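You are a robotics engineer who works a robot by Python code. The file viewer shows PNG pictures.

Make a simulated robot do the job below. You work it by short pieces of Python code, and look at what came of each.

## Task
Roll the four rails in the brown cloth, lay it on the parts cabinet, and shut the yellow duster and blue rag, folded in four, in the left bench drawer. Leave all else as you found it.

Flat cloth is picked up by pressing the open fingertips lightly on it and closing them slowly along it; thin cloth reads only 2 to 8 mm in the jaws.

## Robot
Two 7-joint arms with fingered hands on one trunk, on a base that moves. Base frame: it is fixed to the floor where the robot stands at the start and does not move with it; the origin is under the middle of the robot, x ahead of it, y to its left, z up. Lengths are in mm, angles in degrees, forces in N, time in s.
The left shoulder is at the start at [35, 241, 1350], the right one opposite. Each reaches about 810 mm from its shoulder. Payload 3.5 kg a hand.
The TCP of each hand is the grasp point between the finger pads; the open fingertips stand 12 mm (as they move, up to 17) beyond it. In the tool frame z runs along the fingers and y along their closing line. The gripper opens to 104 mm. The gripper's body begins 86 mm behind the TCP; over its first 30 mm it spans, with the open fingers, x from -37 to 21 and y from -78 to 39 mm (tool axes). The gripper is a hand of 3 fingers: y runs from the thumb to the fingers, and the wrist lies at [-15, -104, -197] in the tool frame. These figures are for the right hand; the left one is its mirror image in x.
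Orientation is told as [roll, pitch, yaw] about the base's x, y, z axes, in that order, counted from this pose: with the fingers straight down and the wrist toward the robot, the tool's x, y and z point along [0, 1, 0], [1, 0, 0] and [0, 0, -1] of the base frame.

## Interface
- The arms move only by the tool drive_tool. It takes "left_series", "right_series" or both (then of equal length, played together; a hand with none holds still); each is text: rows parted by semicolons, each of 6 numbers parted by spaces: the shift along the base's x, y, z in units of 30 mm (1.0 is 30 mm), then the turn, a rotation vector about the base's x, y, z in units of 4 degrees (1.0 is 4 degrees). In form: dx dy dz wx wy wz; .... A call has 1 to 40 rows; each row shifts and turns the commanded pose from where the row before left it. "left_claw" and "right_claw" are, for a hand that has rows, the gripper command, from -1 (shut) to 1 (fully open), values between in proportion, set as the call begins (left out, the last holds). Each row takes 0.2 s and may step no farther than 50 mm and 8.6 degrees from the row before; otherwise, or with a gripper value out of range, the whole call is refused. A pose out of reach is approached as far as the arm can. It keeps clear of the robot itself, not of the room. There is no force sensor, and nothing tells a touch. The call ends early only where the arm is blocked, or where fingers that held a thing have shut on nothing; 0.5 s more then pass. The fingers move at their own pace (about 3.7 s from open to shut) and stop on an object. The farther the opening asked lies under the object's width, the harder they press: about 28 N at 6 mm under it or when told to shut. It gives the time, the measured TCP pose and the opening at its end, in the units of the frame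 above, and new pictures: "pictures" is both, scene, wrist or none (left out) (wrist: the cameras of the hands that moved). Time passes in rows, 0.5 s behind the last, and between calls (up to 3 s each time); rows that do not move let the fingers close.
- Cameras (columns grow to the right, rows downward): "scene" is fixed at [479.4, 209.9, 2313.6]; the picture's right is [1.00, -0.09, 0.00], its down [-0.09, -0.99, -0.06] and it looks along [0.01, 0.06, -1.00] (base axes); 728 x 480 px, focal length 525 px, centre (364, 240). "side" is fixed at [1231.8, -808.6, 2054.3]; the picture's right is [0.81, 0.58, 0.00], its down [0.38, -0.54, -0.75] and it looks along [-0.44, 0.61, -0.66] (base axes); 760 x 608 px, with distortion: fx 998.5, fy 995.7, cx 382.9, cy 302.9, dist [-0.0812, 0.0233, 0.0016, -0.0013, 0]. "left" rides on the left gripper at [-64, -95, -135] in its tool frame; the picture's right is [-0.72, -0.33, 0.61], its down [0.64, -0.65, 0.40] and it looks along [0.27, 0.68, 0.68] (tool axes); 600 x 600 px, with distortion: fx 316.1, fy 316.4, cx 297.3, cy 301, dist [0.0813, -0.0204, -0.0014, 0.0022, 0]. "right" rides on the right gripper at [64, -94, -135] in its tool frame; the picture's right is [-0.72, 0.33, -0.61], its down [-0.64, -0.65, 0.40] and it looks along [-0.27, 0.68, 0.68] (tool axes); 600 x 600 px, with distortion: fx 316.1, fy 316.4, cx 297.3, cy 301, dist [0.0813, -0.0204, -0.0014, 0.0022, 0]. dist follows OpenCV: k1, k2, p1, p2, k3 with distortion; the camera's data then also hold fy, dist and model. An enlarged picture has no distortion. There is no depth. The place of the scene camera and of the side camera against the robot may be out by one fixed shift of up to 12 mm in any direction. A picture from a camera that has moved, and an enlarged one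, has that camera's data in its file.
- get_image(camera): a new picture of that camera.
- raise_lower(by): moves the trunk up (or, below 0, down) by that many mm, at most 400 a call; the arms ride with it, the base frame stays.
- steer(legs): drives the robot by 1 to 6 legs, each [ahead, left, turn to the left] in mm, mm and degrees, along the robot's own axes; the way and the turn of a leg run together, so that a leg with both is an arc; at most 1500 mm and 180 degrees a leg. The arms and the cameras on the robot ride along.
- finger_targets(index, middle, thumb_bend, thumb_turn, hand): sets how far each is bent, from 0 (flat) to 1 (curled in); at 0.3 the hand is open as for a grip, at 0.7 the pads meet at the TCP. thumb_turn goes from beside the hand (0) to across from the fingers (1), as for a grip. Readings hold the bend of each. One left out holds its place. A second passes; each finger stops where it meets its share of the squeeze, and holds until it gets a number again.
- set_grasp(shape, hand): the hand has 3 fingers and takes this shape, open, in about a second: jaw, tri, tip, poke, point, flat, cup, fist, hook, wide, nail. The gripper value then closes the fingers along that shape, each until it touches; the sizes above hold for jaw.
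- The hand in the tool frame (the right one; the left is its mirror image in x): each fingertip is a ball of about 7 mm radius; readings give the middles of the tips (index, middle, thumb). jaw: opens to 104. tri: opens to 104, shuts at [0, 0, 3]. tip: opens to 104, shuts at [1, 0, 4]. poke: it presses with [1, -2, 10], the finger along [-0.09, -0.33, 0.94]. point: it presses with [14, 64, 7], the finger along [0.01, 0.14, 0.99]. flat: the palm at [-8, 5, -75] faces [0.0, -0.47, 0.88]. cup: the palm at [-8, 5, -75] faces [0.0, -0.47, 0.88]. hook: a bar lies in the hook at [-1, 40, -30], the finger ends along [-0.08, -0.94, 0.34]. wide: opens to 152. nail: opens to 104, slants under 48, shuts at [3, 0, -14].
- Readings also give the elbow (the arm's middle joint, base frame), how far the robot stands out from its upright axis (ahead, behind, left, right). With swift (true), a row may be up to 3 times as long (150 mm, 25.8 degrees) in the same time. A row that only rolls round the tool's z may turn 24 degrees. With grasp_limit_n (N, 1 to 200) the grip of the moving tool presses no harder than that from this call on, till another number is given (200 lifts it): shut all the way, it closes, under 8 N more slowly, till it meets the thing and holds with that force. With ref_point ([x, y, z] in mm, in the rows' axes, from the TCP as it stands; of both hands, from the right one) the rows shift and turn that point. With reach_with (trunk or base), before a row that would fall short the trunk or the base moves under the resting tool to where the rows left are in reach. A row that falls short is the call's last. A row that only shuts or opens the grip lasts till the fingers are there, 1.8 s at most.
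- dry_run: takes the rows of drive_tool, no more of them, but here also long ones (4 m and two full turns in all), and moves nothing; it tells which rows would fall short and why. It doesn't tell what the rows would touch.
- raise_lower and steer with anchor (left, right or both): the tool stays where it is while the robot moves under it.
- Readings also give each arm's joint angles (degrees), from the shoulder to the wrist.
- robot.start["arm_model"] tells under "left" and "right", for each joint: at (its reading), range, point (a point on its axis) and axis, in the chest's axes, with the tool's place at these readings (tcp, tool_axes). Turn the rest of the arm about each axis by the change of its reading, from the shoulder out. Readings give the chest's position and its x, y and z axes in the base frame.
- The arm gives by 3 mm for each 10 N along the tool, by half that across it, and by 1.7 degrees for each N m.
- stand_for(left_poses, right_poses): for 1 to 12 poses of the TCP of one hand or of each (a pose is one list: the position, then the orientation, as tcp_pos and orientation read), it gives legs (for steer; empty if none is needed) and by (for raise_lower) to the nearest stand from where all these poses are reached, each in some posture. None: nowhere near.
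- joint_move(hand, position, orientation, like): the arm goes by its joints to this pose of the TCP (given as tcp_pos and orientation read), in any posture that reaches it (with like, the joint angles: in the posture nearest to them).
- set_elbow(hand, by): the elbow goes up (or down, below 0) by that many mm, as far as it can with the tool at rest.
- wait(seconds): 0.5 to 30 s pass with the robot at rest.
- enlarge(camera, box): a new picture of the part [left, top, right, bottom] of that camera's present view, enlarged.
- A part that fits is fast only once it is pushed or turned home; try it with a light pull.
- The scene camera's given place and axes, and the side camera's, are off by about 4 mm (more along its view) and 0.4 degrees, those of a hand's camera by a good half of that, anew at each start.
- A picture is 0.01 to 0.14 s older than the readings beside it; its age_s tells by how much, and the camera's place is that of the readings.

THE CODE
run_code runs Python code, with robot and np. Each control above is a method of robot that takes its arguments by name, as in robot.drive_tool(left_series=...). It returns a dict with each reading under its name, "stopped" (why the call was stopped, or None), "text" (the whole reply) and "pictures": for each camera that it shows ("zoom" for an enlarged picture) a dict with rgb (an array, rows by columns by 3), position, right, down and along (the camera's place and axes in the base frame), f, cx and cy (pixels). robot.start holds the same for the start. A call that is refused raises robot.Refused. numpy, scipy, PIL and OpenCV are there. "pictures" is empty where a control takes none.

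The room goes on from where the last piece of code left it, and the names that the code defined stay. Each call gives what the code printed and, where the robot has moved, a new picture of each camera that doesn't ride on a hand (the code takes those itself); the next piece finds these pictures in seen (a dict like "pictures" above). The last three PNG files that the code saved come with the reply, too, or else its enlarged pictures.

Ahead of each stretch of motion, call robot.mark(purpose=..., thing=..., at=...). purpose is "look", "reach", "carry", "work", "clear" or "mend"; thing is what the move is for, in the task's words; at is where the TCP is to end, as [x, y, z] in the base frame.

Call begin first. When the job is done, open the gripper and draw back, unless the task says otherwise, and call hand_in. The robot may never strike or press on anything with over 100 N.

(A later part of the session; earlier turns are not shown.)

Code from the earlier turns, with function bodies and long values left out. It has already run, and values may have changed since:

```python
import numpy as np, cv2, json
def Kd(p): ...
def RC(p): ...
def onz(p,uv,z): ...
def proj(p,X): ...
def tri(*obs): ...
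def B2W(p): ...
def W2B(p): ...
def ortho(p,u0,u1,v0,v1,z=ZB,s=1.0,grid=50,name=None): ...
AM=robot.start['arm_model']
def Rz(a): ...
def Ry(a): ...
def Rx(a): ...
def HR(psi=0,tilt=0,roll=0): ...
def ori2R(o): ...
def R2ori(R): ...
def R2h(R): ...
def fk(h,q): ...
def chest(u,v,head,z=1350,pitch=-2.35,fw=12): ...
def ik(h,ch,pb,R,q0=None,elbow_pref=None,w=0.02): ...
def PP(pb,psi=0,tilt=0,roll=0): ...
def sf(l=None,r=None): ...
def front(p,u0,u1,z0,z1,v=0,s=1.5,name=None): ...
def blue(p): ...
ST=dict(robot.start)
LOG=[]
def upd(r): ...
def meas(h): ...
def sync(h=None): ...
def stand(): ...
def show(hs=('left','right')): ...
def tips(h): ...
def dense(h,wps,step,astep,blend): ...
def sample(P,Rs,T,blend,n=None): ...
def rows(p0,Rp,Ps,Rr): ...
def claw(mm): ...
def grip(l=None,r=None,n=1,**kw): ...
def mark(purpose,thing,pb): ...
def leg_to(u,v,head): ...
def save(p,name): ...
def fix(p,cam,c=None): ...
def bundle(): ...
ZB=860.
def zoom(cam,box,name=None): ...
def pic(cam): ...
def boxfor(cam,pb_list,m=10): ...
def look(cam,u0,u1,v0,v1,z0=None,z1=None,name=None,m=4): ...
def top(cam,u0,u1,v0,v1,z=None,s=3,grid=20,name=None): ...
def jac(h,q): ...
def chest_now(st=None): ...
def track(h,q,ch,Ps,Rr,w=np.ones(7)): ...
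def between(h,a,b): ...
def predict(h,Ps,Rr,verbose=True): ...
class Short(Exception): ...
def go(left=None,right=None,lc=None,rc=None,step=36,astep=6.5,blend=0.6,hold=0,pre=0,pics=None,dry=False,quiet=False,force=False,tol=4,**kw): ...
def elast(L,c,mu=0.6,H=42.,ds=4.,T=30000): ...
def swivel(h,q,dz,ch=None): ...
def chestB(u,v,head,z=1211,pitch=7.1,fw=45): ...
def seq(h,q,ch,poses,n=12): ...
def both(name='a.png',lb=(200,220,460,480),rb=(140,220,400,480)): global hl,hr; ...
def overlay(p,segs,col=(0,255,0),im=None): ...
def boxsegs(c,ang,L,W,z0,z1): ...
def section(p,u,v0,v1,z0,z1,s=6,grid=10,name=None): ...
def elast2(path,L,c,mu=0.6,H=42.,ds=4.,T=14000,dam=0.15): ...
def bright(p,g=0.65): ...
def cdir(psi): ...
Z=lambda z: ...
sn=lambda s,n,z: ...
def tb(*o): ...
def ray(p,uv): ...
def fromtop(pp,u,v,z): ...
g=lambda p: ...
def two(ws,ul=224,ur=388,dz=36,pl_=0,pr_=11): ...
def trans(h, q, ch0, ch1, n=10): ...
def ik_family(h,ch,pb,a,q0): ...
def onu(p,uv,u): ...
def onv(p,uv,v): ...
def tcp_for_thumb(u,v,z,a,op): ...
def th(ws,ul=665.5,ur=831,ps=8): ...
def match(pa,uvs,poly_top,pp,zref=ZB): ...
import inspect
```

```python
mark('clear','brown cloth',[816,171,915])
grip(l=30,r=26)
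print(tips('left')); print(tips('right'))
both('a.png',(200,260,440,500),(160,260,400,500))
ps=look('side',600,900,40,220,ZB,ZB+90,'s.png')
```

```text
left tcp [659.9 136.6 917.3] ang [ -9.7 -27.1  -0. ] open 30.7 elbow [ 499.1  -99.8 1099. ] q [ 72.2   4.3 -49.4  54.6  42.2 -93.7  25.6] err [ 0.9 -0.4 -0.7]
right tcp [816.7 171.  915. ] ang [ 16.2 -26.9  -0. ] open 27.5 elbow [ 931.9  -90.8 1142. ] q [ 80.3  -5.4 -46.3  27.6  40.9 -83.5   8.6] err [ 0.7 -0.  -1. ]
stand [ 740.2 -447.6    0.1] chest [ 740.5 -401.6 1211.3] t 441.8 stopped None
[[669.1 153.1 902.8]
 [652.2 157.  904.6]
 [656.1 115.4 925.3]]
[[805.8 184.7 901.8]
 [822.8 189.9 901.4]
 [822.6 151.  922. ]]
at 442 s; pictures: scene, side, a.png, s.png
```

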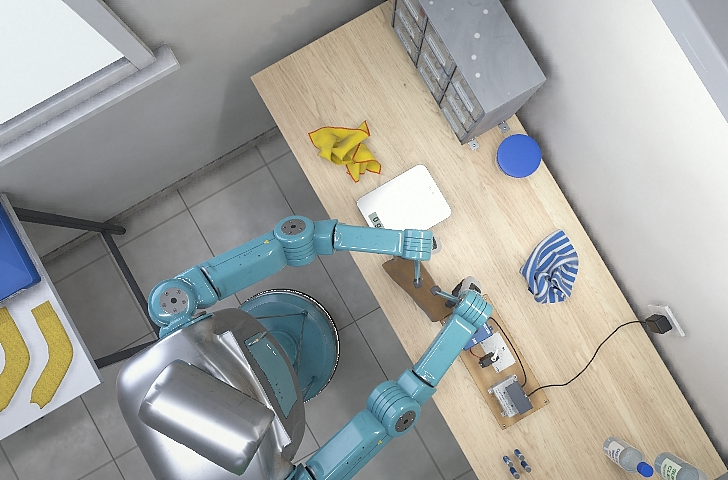

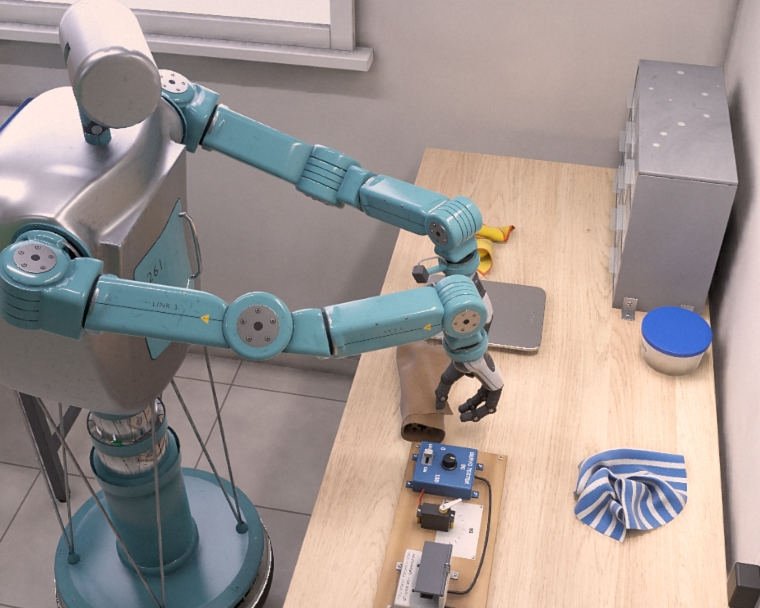

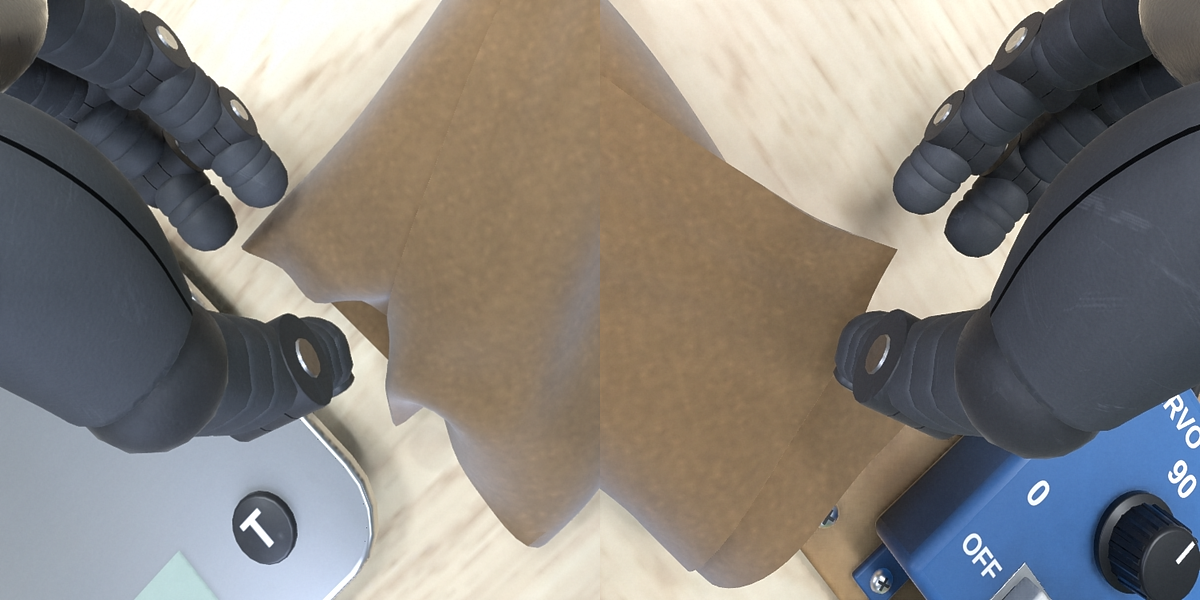

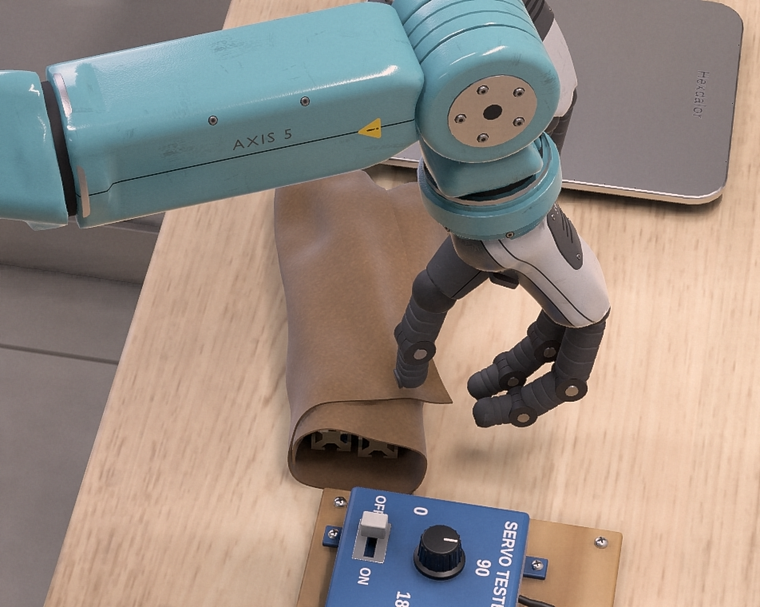

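```python
print(W2B(np.array(ps['position'])))
mark('reach','rolled brown cloth',[745,110,1010])
L=[([662,134,950],(-8,-24,0)),([745,110,1015],(6,3,0))]
Rr=[([822,168,950],(16,-24,0)),([990,90,1030],(16,0,0))]
ok=go(left=L,right=Rr,dry=True)
if ok:
    go(left=L,right=Rr,lc=claw(40))
    im,pp=top('scene',600,900,20,240,z=ZB+30,s=3,name='t.png')
    ps=look('side',620,880,40,200,ZB,ZB+70,'s.png')
    hl=pic('left'); hr=pic('right'); save(np.hstack([hl['rgb'],hr['rgb']]),'a.png')
```

```text
[1877.1  271.1 2061.1]
9 rows: ['every row is in reach']
left pred elbow end [ 510.1 -105.3 1085.4] leftmost [ 484.9 -101.5 1094.8] lowest z 1085 q end [  70.     2.6  -56.7   91.2   18.9 -104.7   62.6] err 0.1
right pred elbow end [1168.3 -191.  1066.2] leftmost [ 942.4  -90.1 1136.3] lowest z 1066 q end [ 54.   40.7 -25.9 110.2  49.9 -93.7  20.9] err 0.0
left tcp [ 745.9  109.8 1014.2] ang [ 6.2  3.  -0.1] open 38.7 elbow [ 493.   -93.8 1116. ] q [  76.9    6.3  -65.8   91.    28.4 -101.2   70.9] err [ 0.9 -0.2 -0.8]
right tcp [ 990.3   90.2 1029.3] ang [16.1 -0.1 -0.1] open 27.5 elbow [1192.7 -196.2 1097. ] q [ 59.7  47.7 -36.3 110.   55.4 -86.6  25.9] err [ 0.3  0.2 -0.7]
stand [ 740.2 -447.6    0.1] chest [ 740.3 -401.6 1211.7] t 444.1 stopped None
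at 444 s; pictures: scene, side, t.png, s.png, a.png
```

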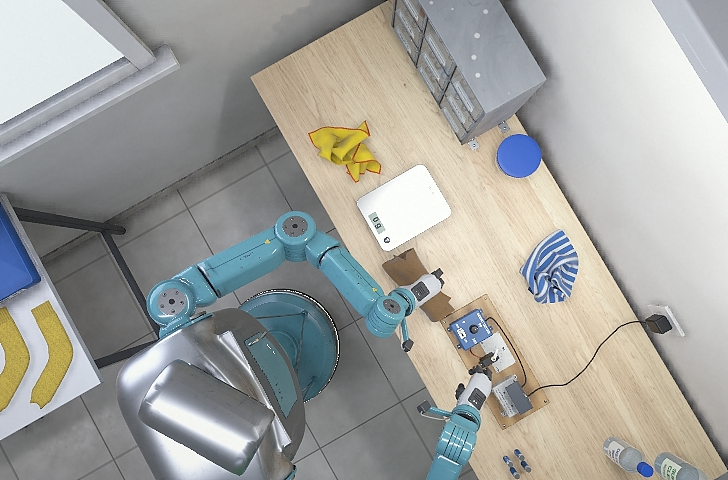

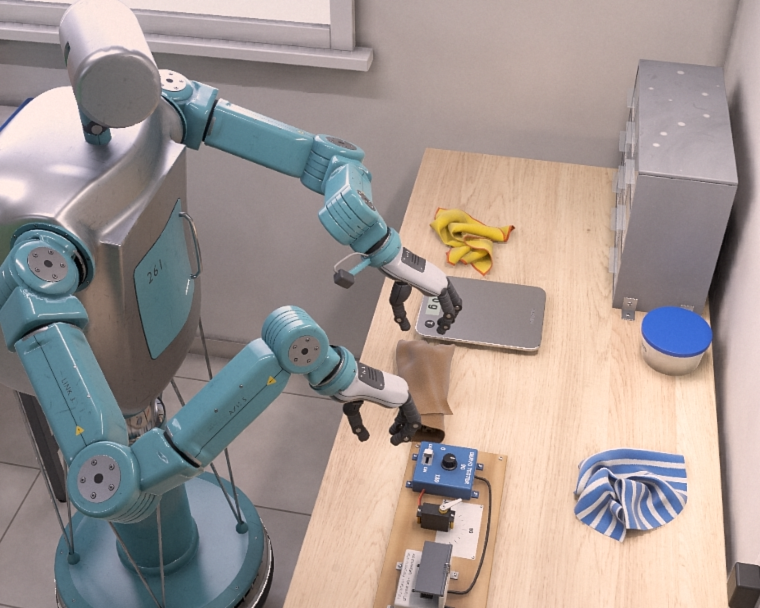

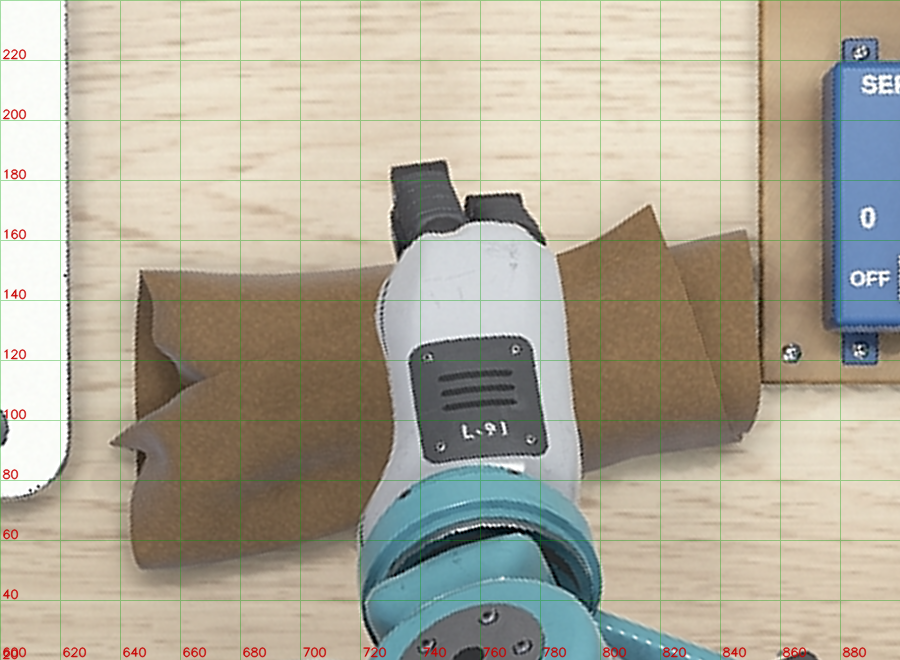

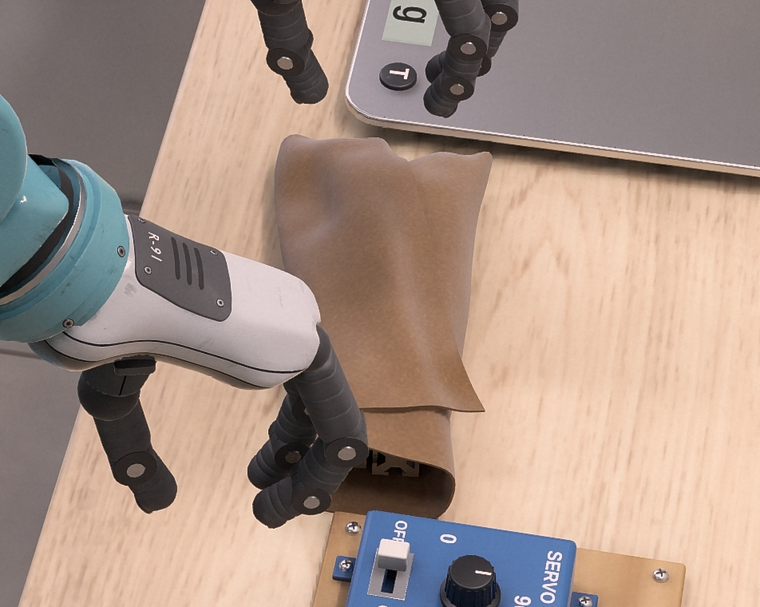

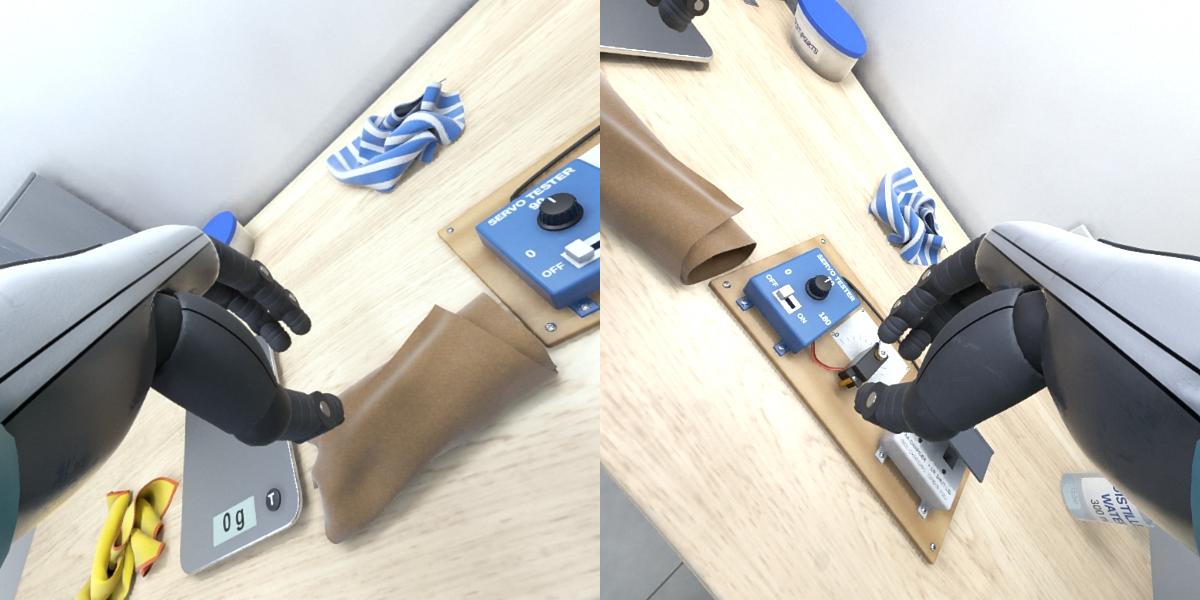

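```python
ps=look('side',625,720,45,165,ZB,ZB+55,'s.png')
im,pp=top('scene',610,760,30,180,z=ZB+40,s=5,grid=10,name='t.png')
hl=zoom('left',(280,380,460,560),'a.png')
```

```text
at 444 s; pictures: s.png, t.png, a.png
```

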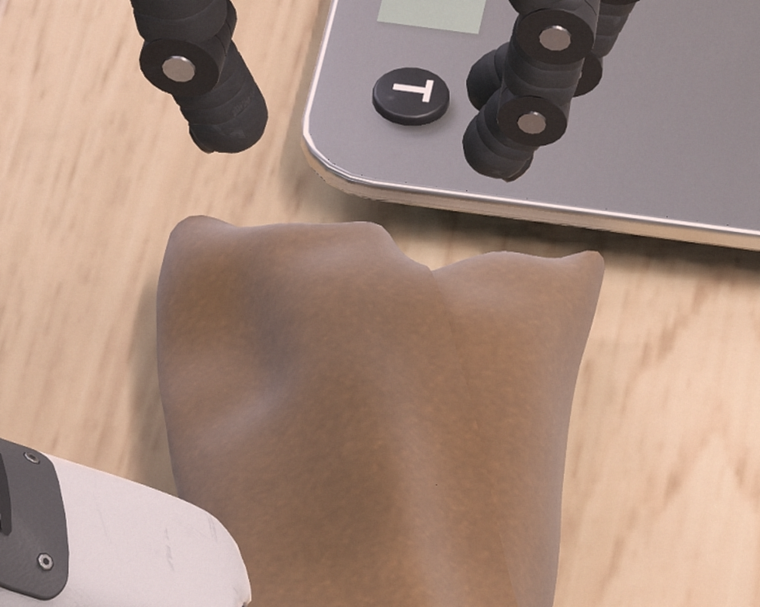

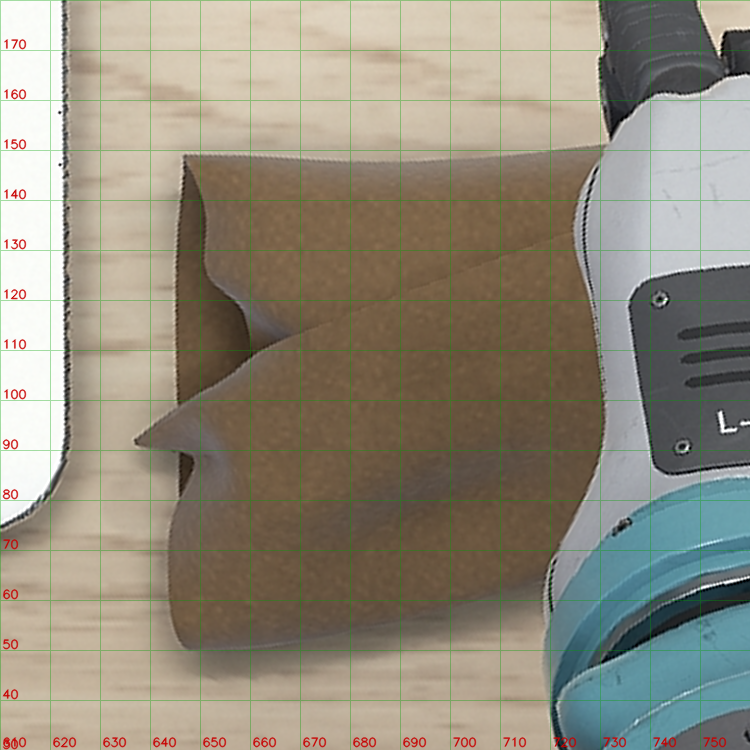

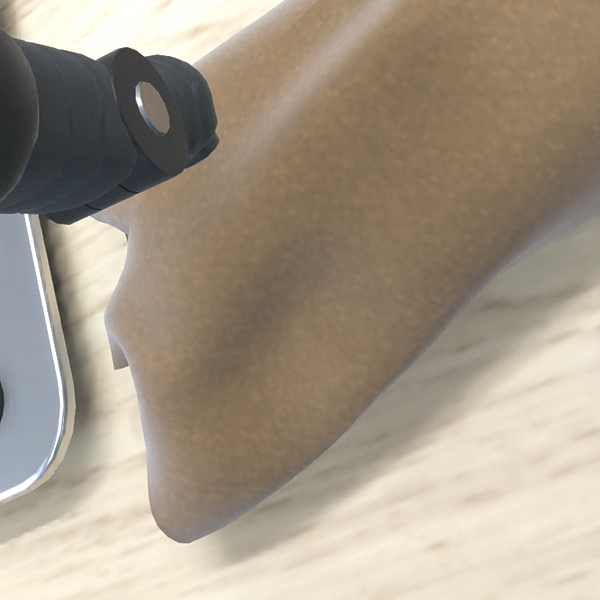

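```python
print(tb((pp,fromtop(pp,637,92,ZB+40)),(hl,(113,368))))
poly=[(725,134),(700,125),(668,113),(660,109),(652,103),(637,92),(648,89.5),(649,85),(644,75),(644,60),(647,51),(680,54),(718,65)]
_=match(hl,[(113,368),(108,335),(106,315),(118,285),(127,260),(128,235),(122,345),(133,385),(147,440),(150,510),(185,543),(300,470),(420,355)],poly,pp,ZB+40)
_=match(ps,[(432,270),(410,256),(385,232),(365,222),(300,223),(240,225),(200,215),(175,228),(158,300),(165,420),(455,340),(465,380)],poly,pp,ZB+40)
```

```text
[637.2  94.1  12.1]
(113, 368) [643.3  91.7  21. ] miss 0.0
(108, 335) [645.1  99.1  22.5] miss 0.1
(106, 315) [649.7 101.9  28. ] miss 0.1
(118, 285) [656.2 106.9  29. ] miss 0.1
(127, 260) [662.4 110.6  31.5] miss 0.1
(128, 235) [669.  113.4  38.5] miss 0.2
(122, 345) [643.1  98.   14. ] miss 0.1
(133, 385) [710.2  60.7 114.5] miss 0.1
(147, 440) [644.2  75.   14.5] miss 0.1
(150, 510) [672.7  52.6  62.5] miss 0.1
(185, 543) [647.   52.3  13. ] miss 0.1
(300, 470) [685.9  56.1  19. ] miss 0.2
(420, 355) [720.6  68.9  11.5] miss 2.8
(432, 270) [674.9 115.4  42. ] miss 0.0
(410, 256) [657.9 108.1  29. ] miss 0.0
(385, 232) [648.1 100.9  26. ] miss 0.1
(365, 222) [639.5  95.   20. ] miss 0.2
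(300, 223) [646.9  81.2  24. ] miss 0.1
(240, 225) [644.  67.  18.] miss 0.1
(200, 215) [645.1  57.9  20.5] miss 0.1
(175, 228) [646.8  52.5  17. ] miss 0.1
(158, 300) [684.   55.5  30. ] miss 0.1
(165, 420) [696.6  59.7   5.5] miss 0.1
(455, 340) [699.9 124.4  46. ] miss 0.2
(465, 380) [710.2 128.3  44.5] miss 0.0
at 444 s; pictures: none, as the robot has not moved
```

```python
mark('reach','rolled brown cloth',[758,122.5,ZB+18.5])
go(left=[([758,122.5,ZB+72],(6,3,0),10)],lc=claw(104))
hl=zoom('left',(200,200,520,520),'a.png')
ps=look('side',690,860,40,200,ZB,ZB+70,'s.png')
print(tips('left'))
im,pp=top('scene',620,880,20,220,z=ZB+20,s=3,name='t.png')
```

```text
left tcp [758.3 121.8 931.9] ang [ 6.2  2.9 -0.1] open 103.4 elbow [ 503.9 -108.5 1079. ] q [ 69.8   4.4 -70.3  83.1  21.6 -90.9  72.2] err [ 0.3 -0.7 -0.1]
stand [ 740.2 -447.6    0.1] chest [ 740.4 -401.8 1211.7] t 446.7 stopped None
[[758.1 180.6 932. ]
 [740.6 179.5 931.3]
 [764.5  61.8 926.7]]
at 447 s; pictures: scene, side, a.png, s.png, t.png
```

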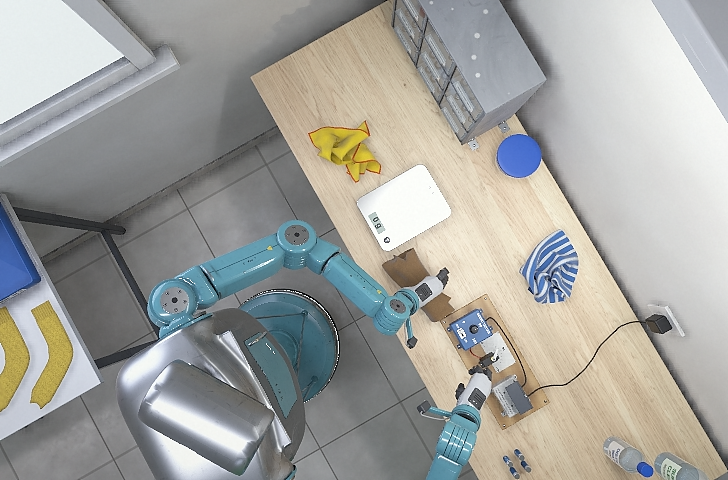

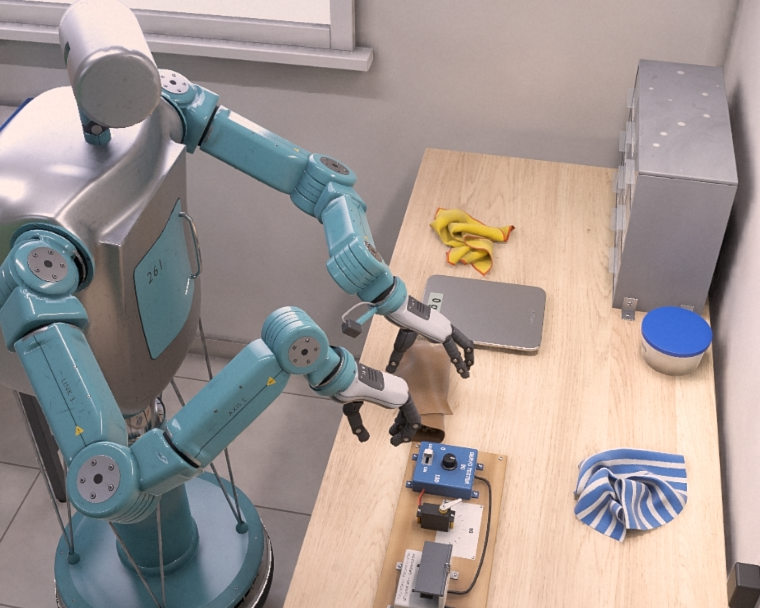

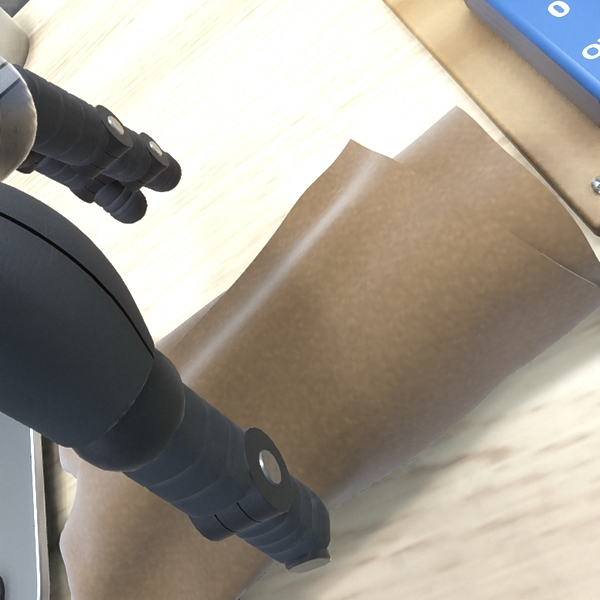

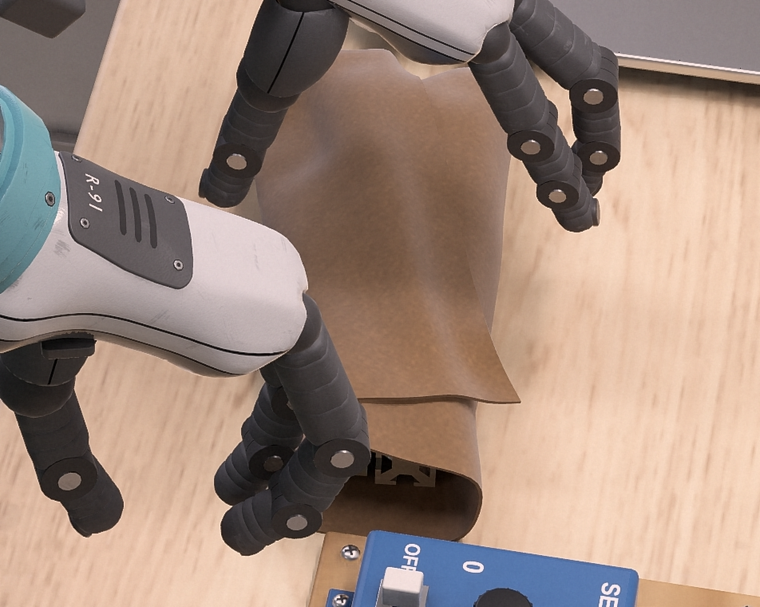

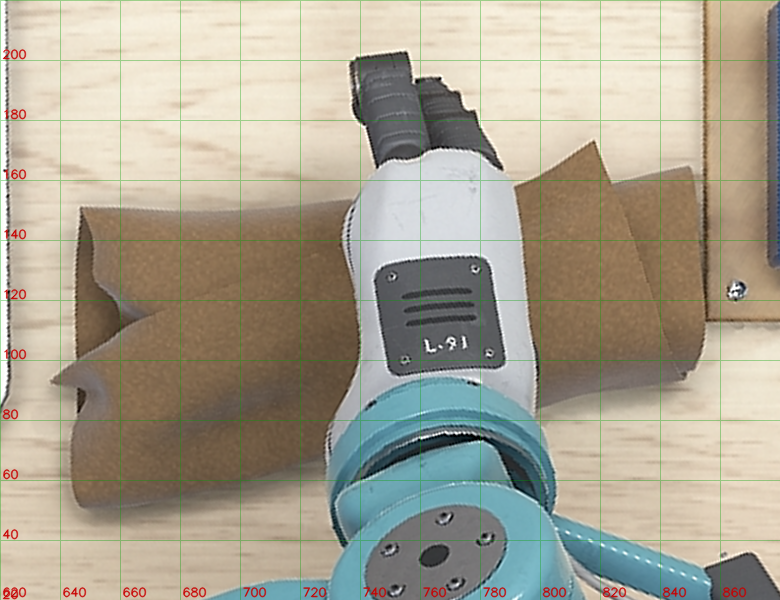

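```python
go(left=[([758,123,ZB+16.5],(6,3,0),14)],quiet=True)
go(left=[([758,123,ZB+19],(6,3,0),0.6)],lc=claw(62),grasp_limit_n=24)
print(tips('left'))
hl=zoom('left',(200,200,520,520),'a.png')
ps=look('side',690,860,40,200,ZB,ZB+70,'s.png')
```

```text
left tcp [758.2 122.3 879.1] ang [ 6.   3.  -0.1] open 42.6 elbow [ 504.7 -118.8 1060. ] q [ 66.    4.3 -74.   78.7  18.5 -84.3  74.6] err [ 0.2 -0.7  0.1]
stand [ 740.2 -447.6    0.1] chest [ 740.5 -401.7 1211.9] t 451.0 stopped None
[[761.3 151.7 875.6]
 [744.9 150.  876.7]
 [760.6  94.6 875.1]]
at 451 s; pictures: scene, side, a.png, s.png
```

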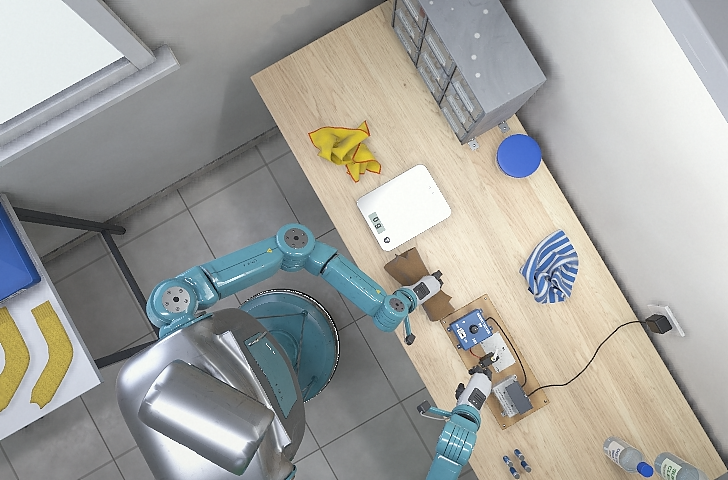

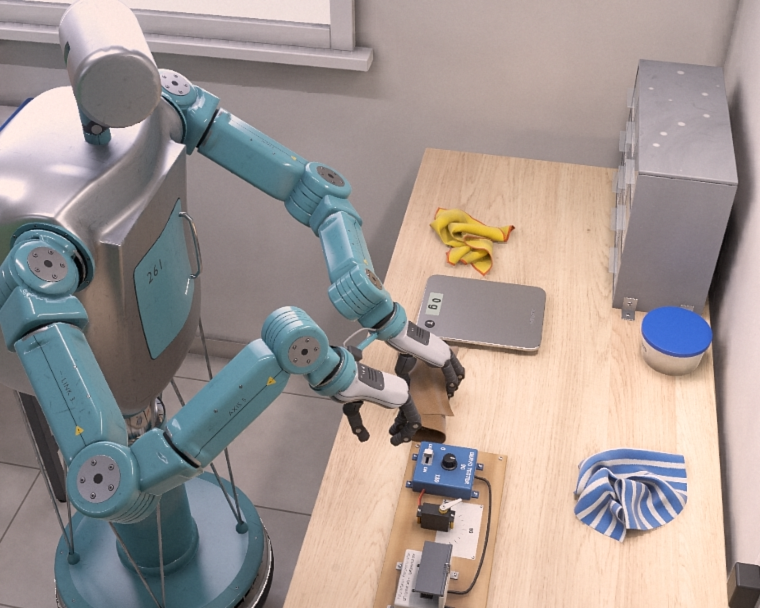

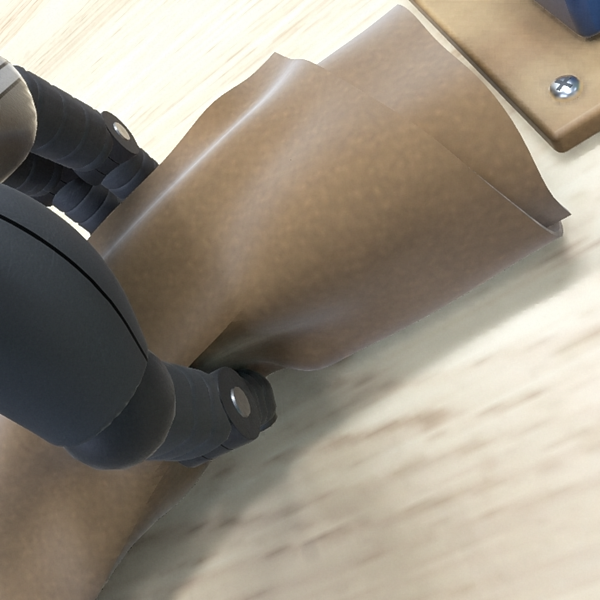

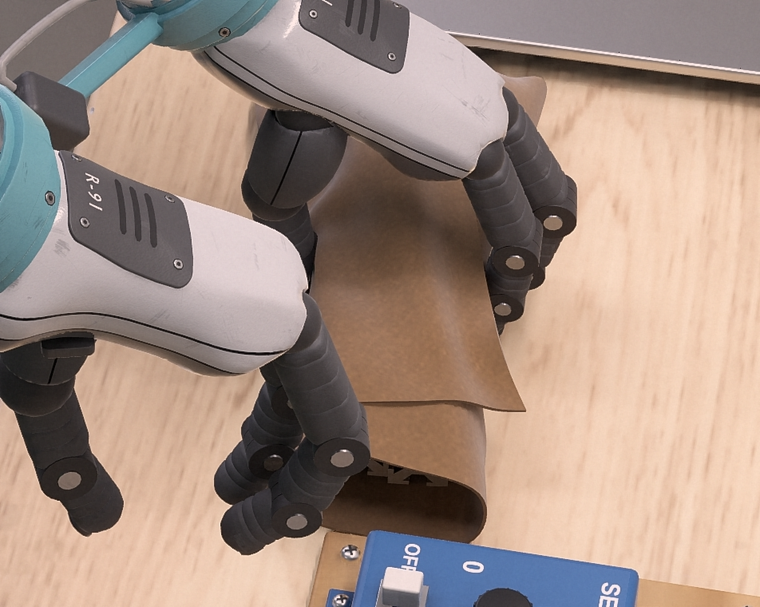

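```python
print(LOG[-1]['text'])
ps=look('side',815,850,95,165,ZB,ZB+50)
save(g(ps),'s.png')
section(ps,828,85,175,ZB-5,ZB+60,s=8,name='t.png')
hr=zoom('right',(50,200,180,330)); save(g(hr),'a.png')
```

```text
time: 451.0
left_tcp_pos: [632.9, 145.9, 879.1]
left_orientation: [-0.1, -3.0, 30.3]
left_opening: 42.6
left_shape: jaw
left_bend: [0.53, 0.53, 0.54, 1.0]
left_fingertips: [[-6.1, 28.7, 5.0], [10.3, 28.8, 3.9], [0.6, -27.9, 2.5]]
left_joint angles: [66.0, 4.3, -74.0, 78.7, 18.5, -84.3, 74.6]
left_elbow: [309.0, 278.0, 1060.0]
right_tcp_pos: [699.1, -79.1, 1029.0]
right_orientation: [-0.1, 0.1, 40.4]
right_opening: 27.5
right_shape: jaw
right_bend: [0.6, 0.6, 0.59, 1.0]
right_fingertips: [[6.6, 20.4, 4.4], [-11.2, 20.9, 4.7], [-0.1, -21.7, 3.2]]
right_joint angles: [59.7, 47.7, -36.4, 110.1, 55.4, -86.5, 25.9]
right_elbow: [521.0, -381.0, 1097.0]
left joints allow a turn about the tool's z of: [110.0, -60.0]
trunk travel left (down, up): [-305.0, 449.0]
robot x, y, heading: [105.9, -71.7, 24.3]
stands out: [630.0, 240.0, 300.0, 530.0]
chest position: [147.9, -53.1, 1211.9]
chest axes: [[0.9048, 0.4078, -0.1227], [-0.4109, 0.9117, 0.0], [0.1119, 0.0504, 0.9924]]
at 451 s; pictures: s.png, t.png, a.png
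```

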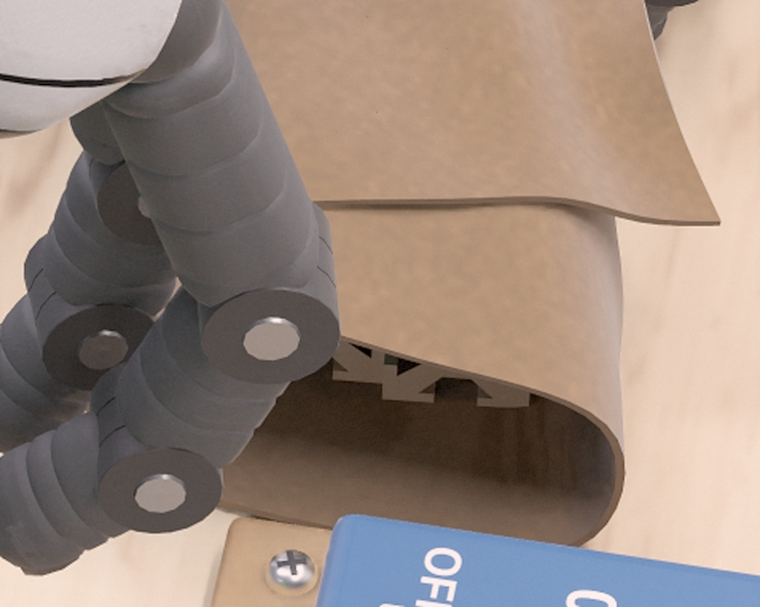

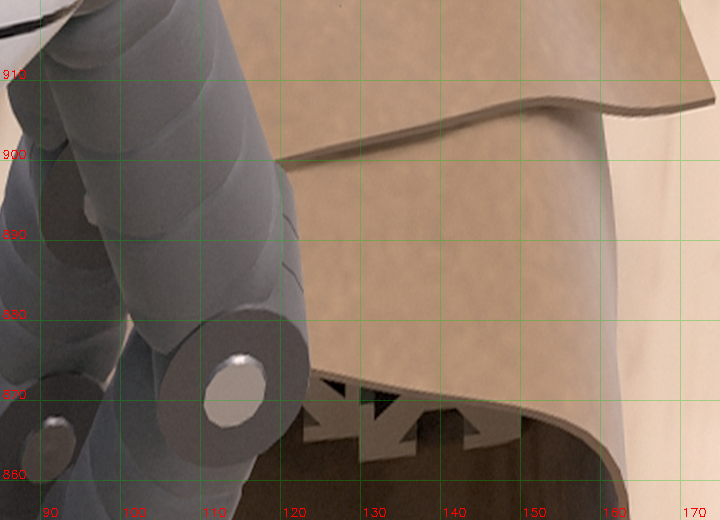

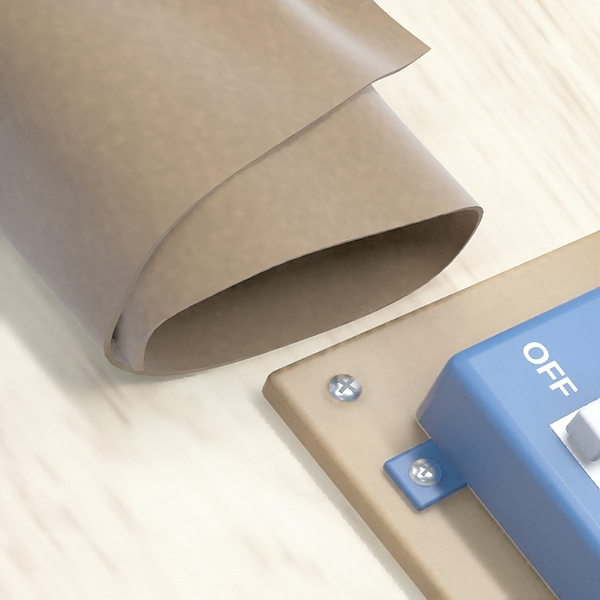

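```python
mark('carry','rolled brown cloth',[360,492,1181])
grip(l=0,grasp_limit_n=24)
go(left=[([758,123,ZB+60],(6,3,0),8)])
print(tips('left'))
hl=zoom('left',(200,200,520,520),'a.png')
ps=look('side',640,870,40,200,ZB+20,ZB+110,'s.png')
im,pp=top('scene',620,880,20,220,z=ZB+65,s=3,name='t.png')
```

```text
left tcp [758.1 122.4 879.2] ang [ 6.2  3.  -0.1] open 36.8 elbow [ 504.7 -118.8 1060. ] q [ 66.    4.3 -74.   78.7  18.4 -84.2  74.6] err [ 0.1 -0.6  0.2]
stand [ 740.2 -447.6    0.1] chest [ 740.4 -401.8 1211.9] t 452.2 stopped None
left tcp [758.8 122.2 920.1] ang [ 6.   3.  -0.1] open 34.2 elbow [ 504.  -110.8 1075. ] q [ 68.9   4.4 -71.1  82.2  20.7 -89.4  72.8] err [ 0.8 -0.8  0.1]
stand [ 740.2 -447.6    0.1] chest [ 740.5 -401.5 1211.9] t 454.4 stopped None
[[760.9 148.4 917.2]
 [744.8 146.6 917.3]
 [763.4  97.  915.2]]
at 456 s; pictures: scene, side, a.png, s.png, t.png
```

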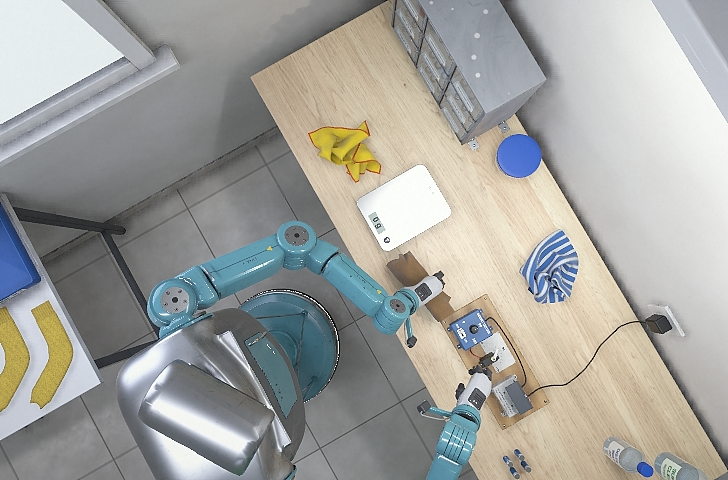

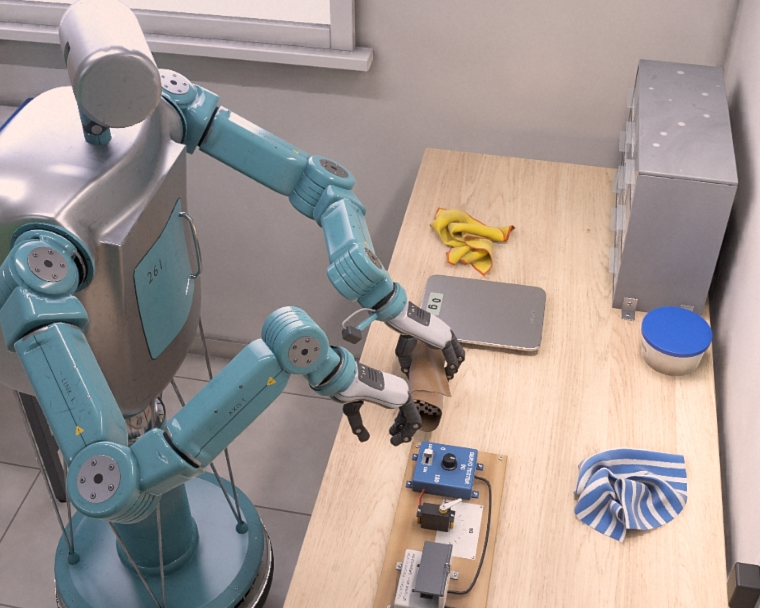

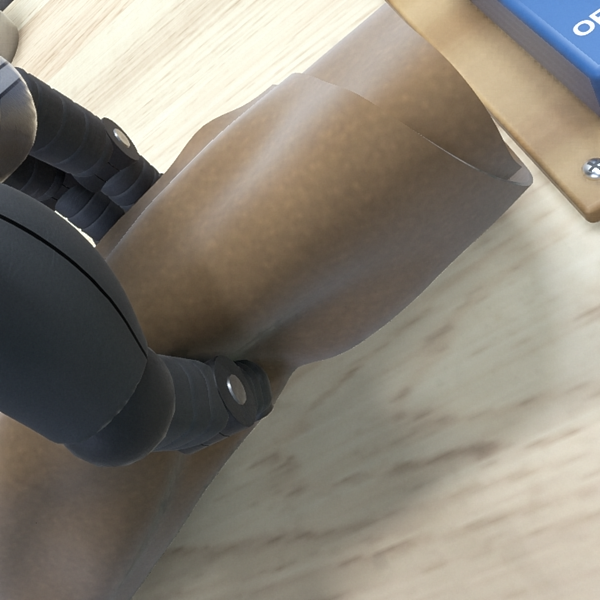

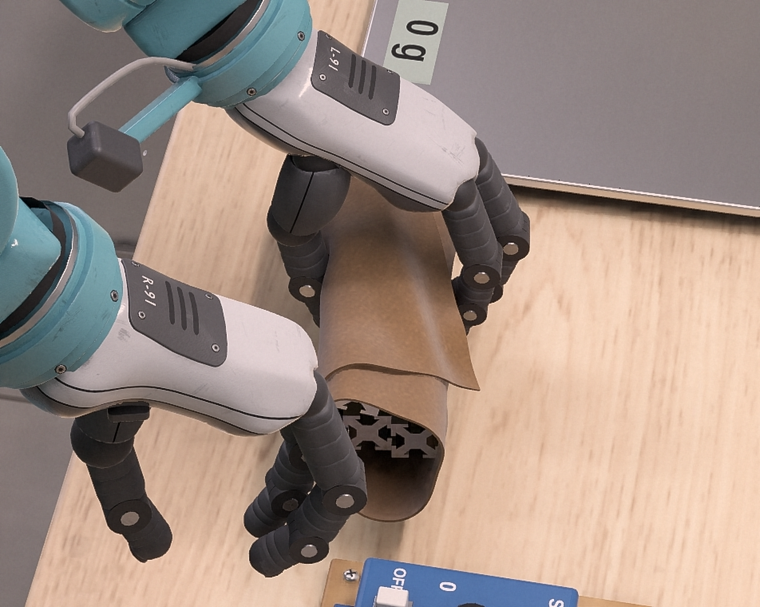

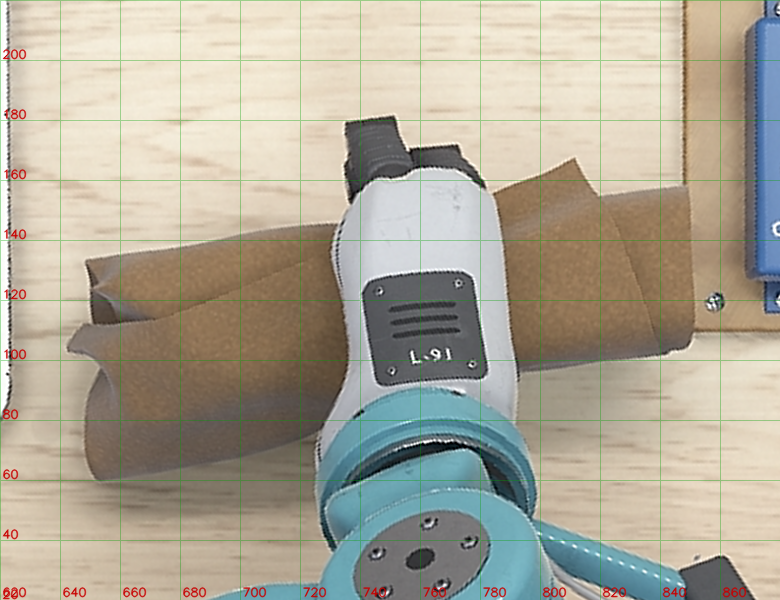

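```python
ps=look('side',815,850,95,165,ZB+40,ZB+100)
save(g(ps),'s.png')
hr=pic('right'); save(g(hr),'a.png')
section(ps,826,85,175,ZB+20,ZB+110,s=7,name='t.png')
```

```text
at 457 s; pictures: s.png, a.png, t.png
```

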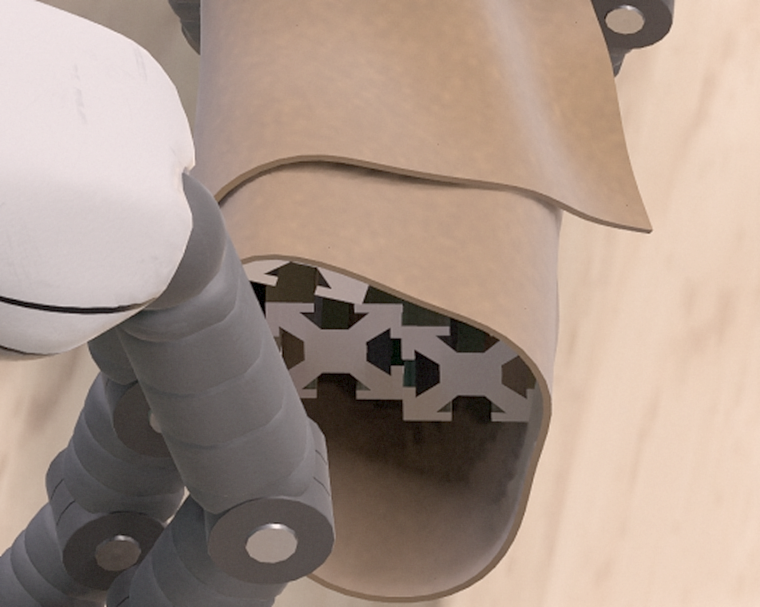

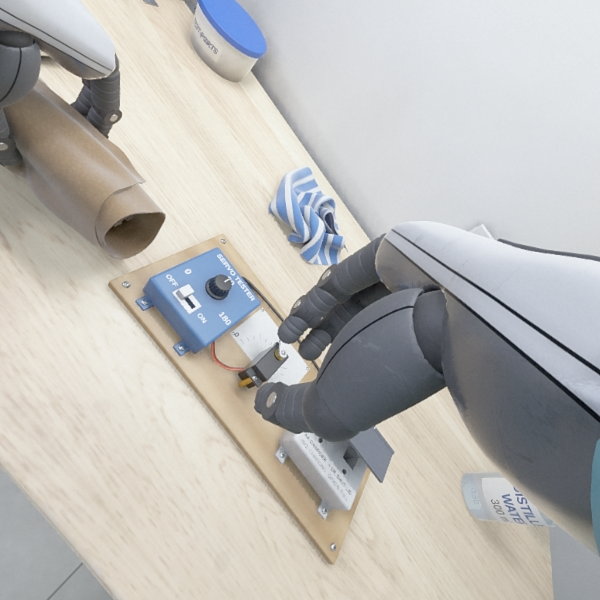

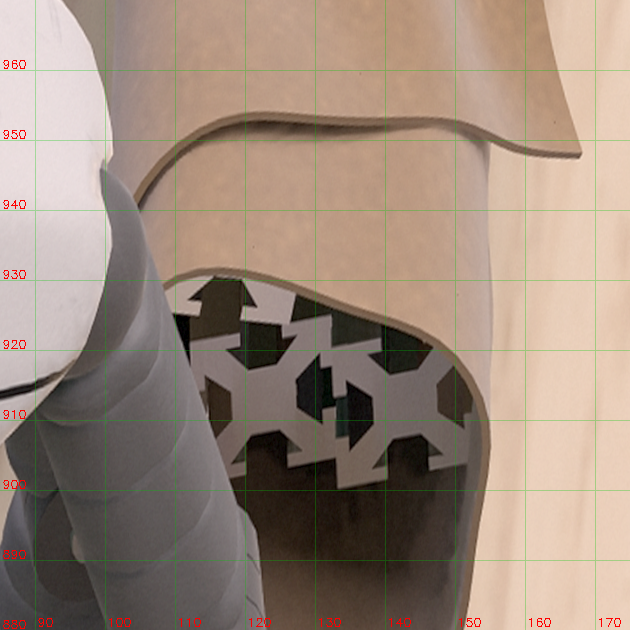

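```python
print(AM['left']['range']); print(AM['right']['range'])
q=np.array(ST['left_joint angles'])
for z in (1351,1420):
    ch=chestB(640,-225,0,z=z)
    print(z)
    seq('left',q,ch,[('up',[640,350,1255],(3,3,0)),('over',[345,493,1255],(-3,3,0)),('down',[345,493,1180],(-3,3,0))])
im,pp=top('scene',20,520,370,620,z=1159,s=1.8,grid=20,name='t.png')
ps=look('side',60,470,410,580,1159,1165,'s.png')
```

```text
[[-66.0, 170.0], [-23.0, 147.0], [-147.0, 147.0], [2.0, 144.0], [-164.0, 164.0], [-115.0, 115.0], [-172.0, 172.0]]
[[-66.0, 170.0], [-23.0, 147.0], [-147.0, 147.0], [2.0, 144.0], [-164.0, 164.0], [-115.0, 115.0], [-172.0, 172.0]]
1351
left up q [  87.8    4.   -58.    84.5   35.6 -104.8   61.1] elbow [ 402.6  140.9 1314.7] min u 398 wrist [ 630.9  234.9 1446.5] err 0.0
left over q [ 91.9  25.5 -47.5  48.   50.4 -75.6   9.5] elbow [ 288.5  121.7 1342.6] min u 285 wrist [ 323.9  379.2 1446.4] err 0.2
left down q [ 82.8  27.7 -48.1  52.7  49.1 -69.1  12.1] elbow [ 278.2  113.  1298.8] min u 278 wrist [ 323.9  379.4 1371.5] err 0.0
1420
left up q [ 80.4   6.4 -62.4  87.6  31.4 -99.6  64.3] elbow [ 391.3  133.4 1343.2] min u 391 wrist [ 630.9  234.7 1446.5] err 0.1
left over q [ 84.4  28.4 -51.   52.7  51.3 -68.8  12.8] elbow [ 275.7  113.  1374.7] min u 272 wrist [ 323.9  379.2 1446.4] err 0.2
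left down q [ 77.   28.3 -51.9  51.9  49.6 -60.6  13.5] elbow [ 276.4  105.4 1339.4] min u 275 wrist [ 323.9  379.4 1371.5] err 0.0
at 457 s; pictures: t.png, s.png
```

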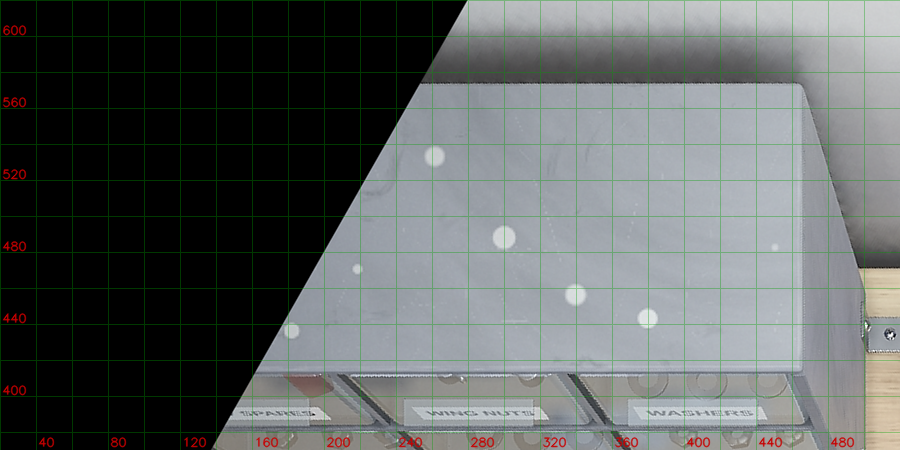

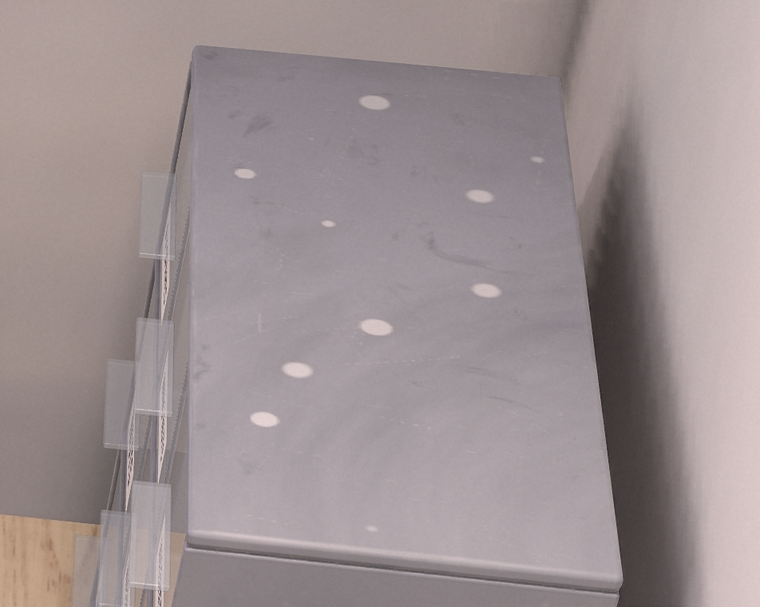

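```python
for a,b in [((300,488),(376,327)),((339.5,456.5),(297,370)),((380,443),(264,419)),((261,533),(486,290))]:
    print(tb((pp,fromtop(pp,*a,1159)),(ps,b))+[0,0,ZB])
mark('carry','rolled brown cloth',[335,495,1179])
r=robot.raise_lower(by=150); upd(r); sync(); show(); print(r['stopped'])
print(tips('left'))
ps=look('side',640,870,40,200,ZB+170,ZB+260,'s.png')
print(leg_to(620,-232,0))
```

```text
[ 300.2  487.9 1159.4]
[ 339.7  456.2 1159.3]
[ 380.2  442.8 1159.7]
[ 261.2  532.9 1159.2]
left tcp [ 758.5  122.9 1068.8] ang [ 6.2  2.9 -0.1] open 34.2 elbow [ 558.5 -174.8 1181. ] q [ 51.3  -7.1 -46.   72.8  -0.8 -87.2  51.2] err [0. 0. 0.]
right tcp [ 990.6   90.4 1177.9] ang [16.2 -0.1 -0. ] open 27.5 elbow [1167.2 -208.8 1236. ] q [ 54.9  41.  -32.8 101.9  51.5 -88.1  19.5] err [0. 0. 0.]
stand [ 740.2 -447.6    0.1] chest [ 740.5 -432.  1360.9] t 459.0 stopped None
None
[[ 760.6  149.1 1065.8]
 [ 744.5  147.2 1066. ]
 [ 763.1   97.7 1063.9]]
([215.6511296948484, 120.08015395337922, -0.05000000000000071], [215.70349717155705, 119.98604316208497, -0.05000000000000071])
at 459 s; pictures: scene, side, s.png
```

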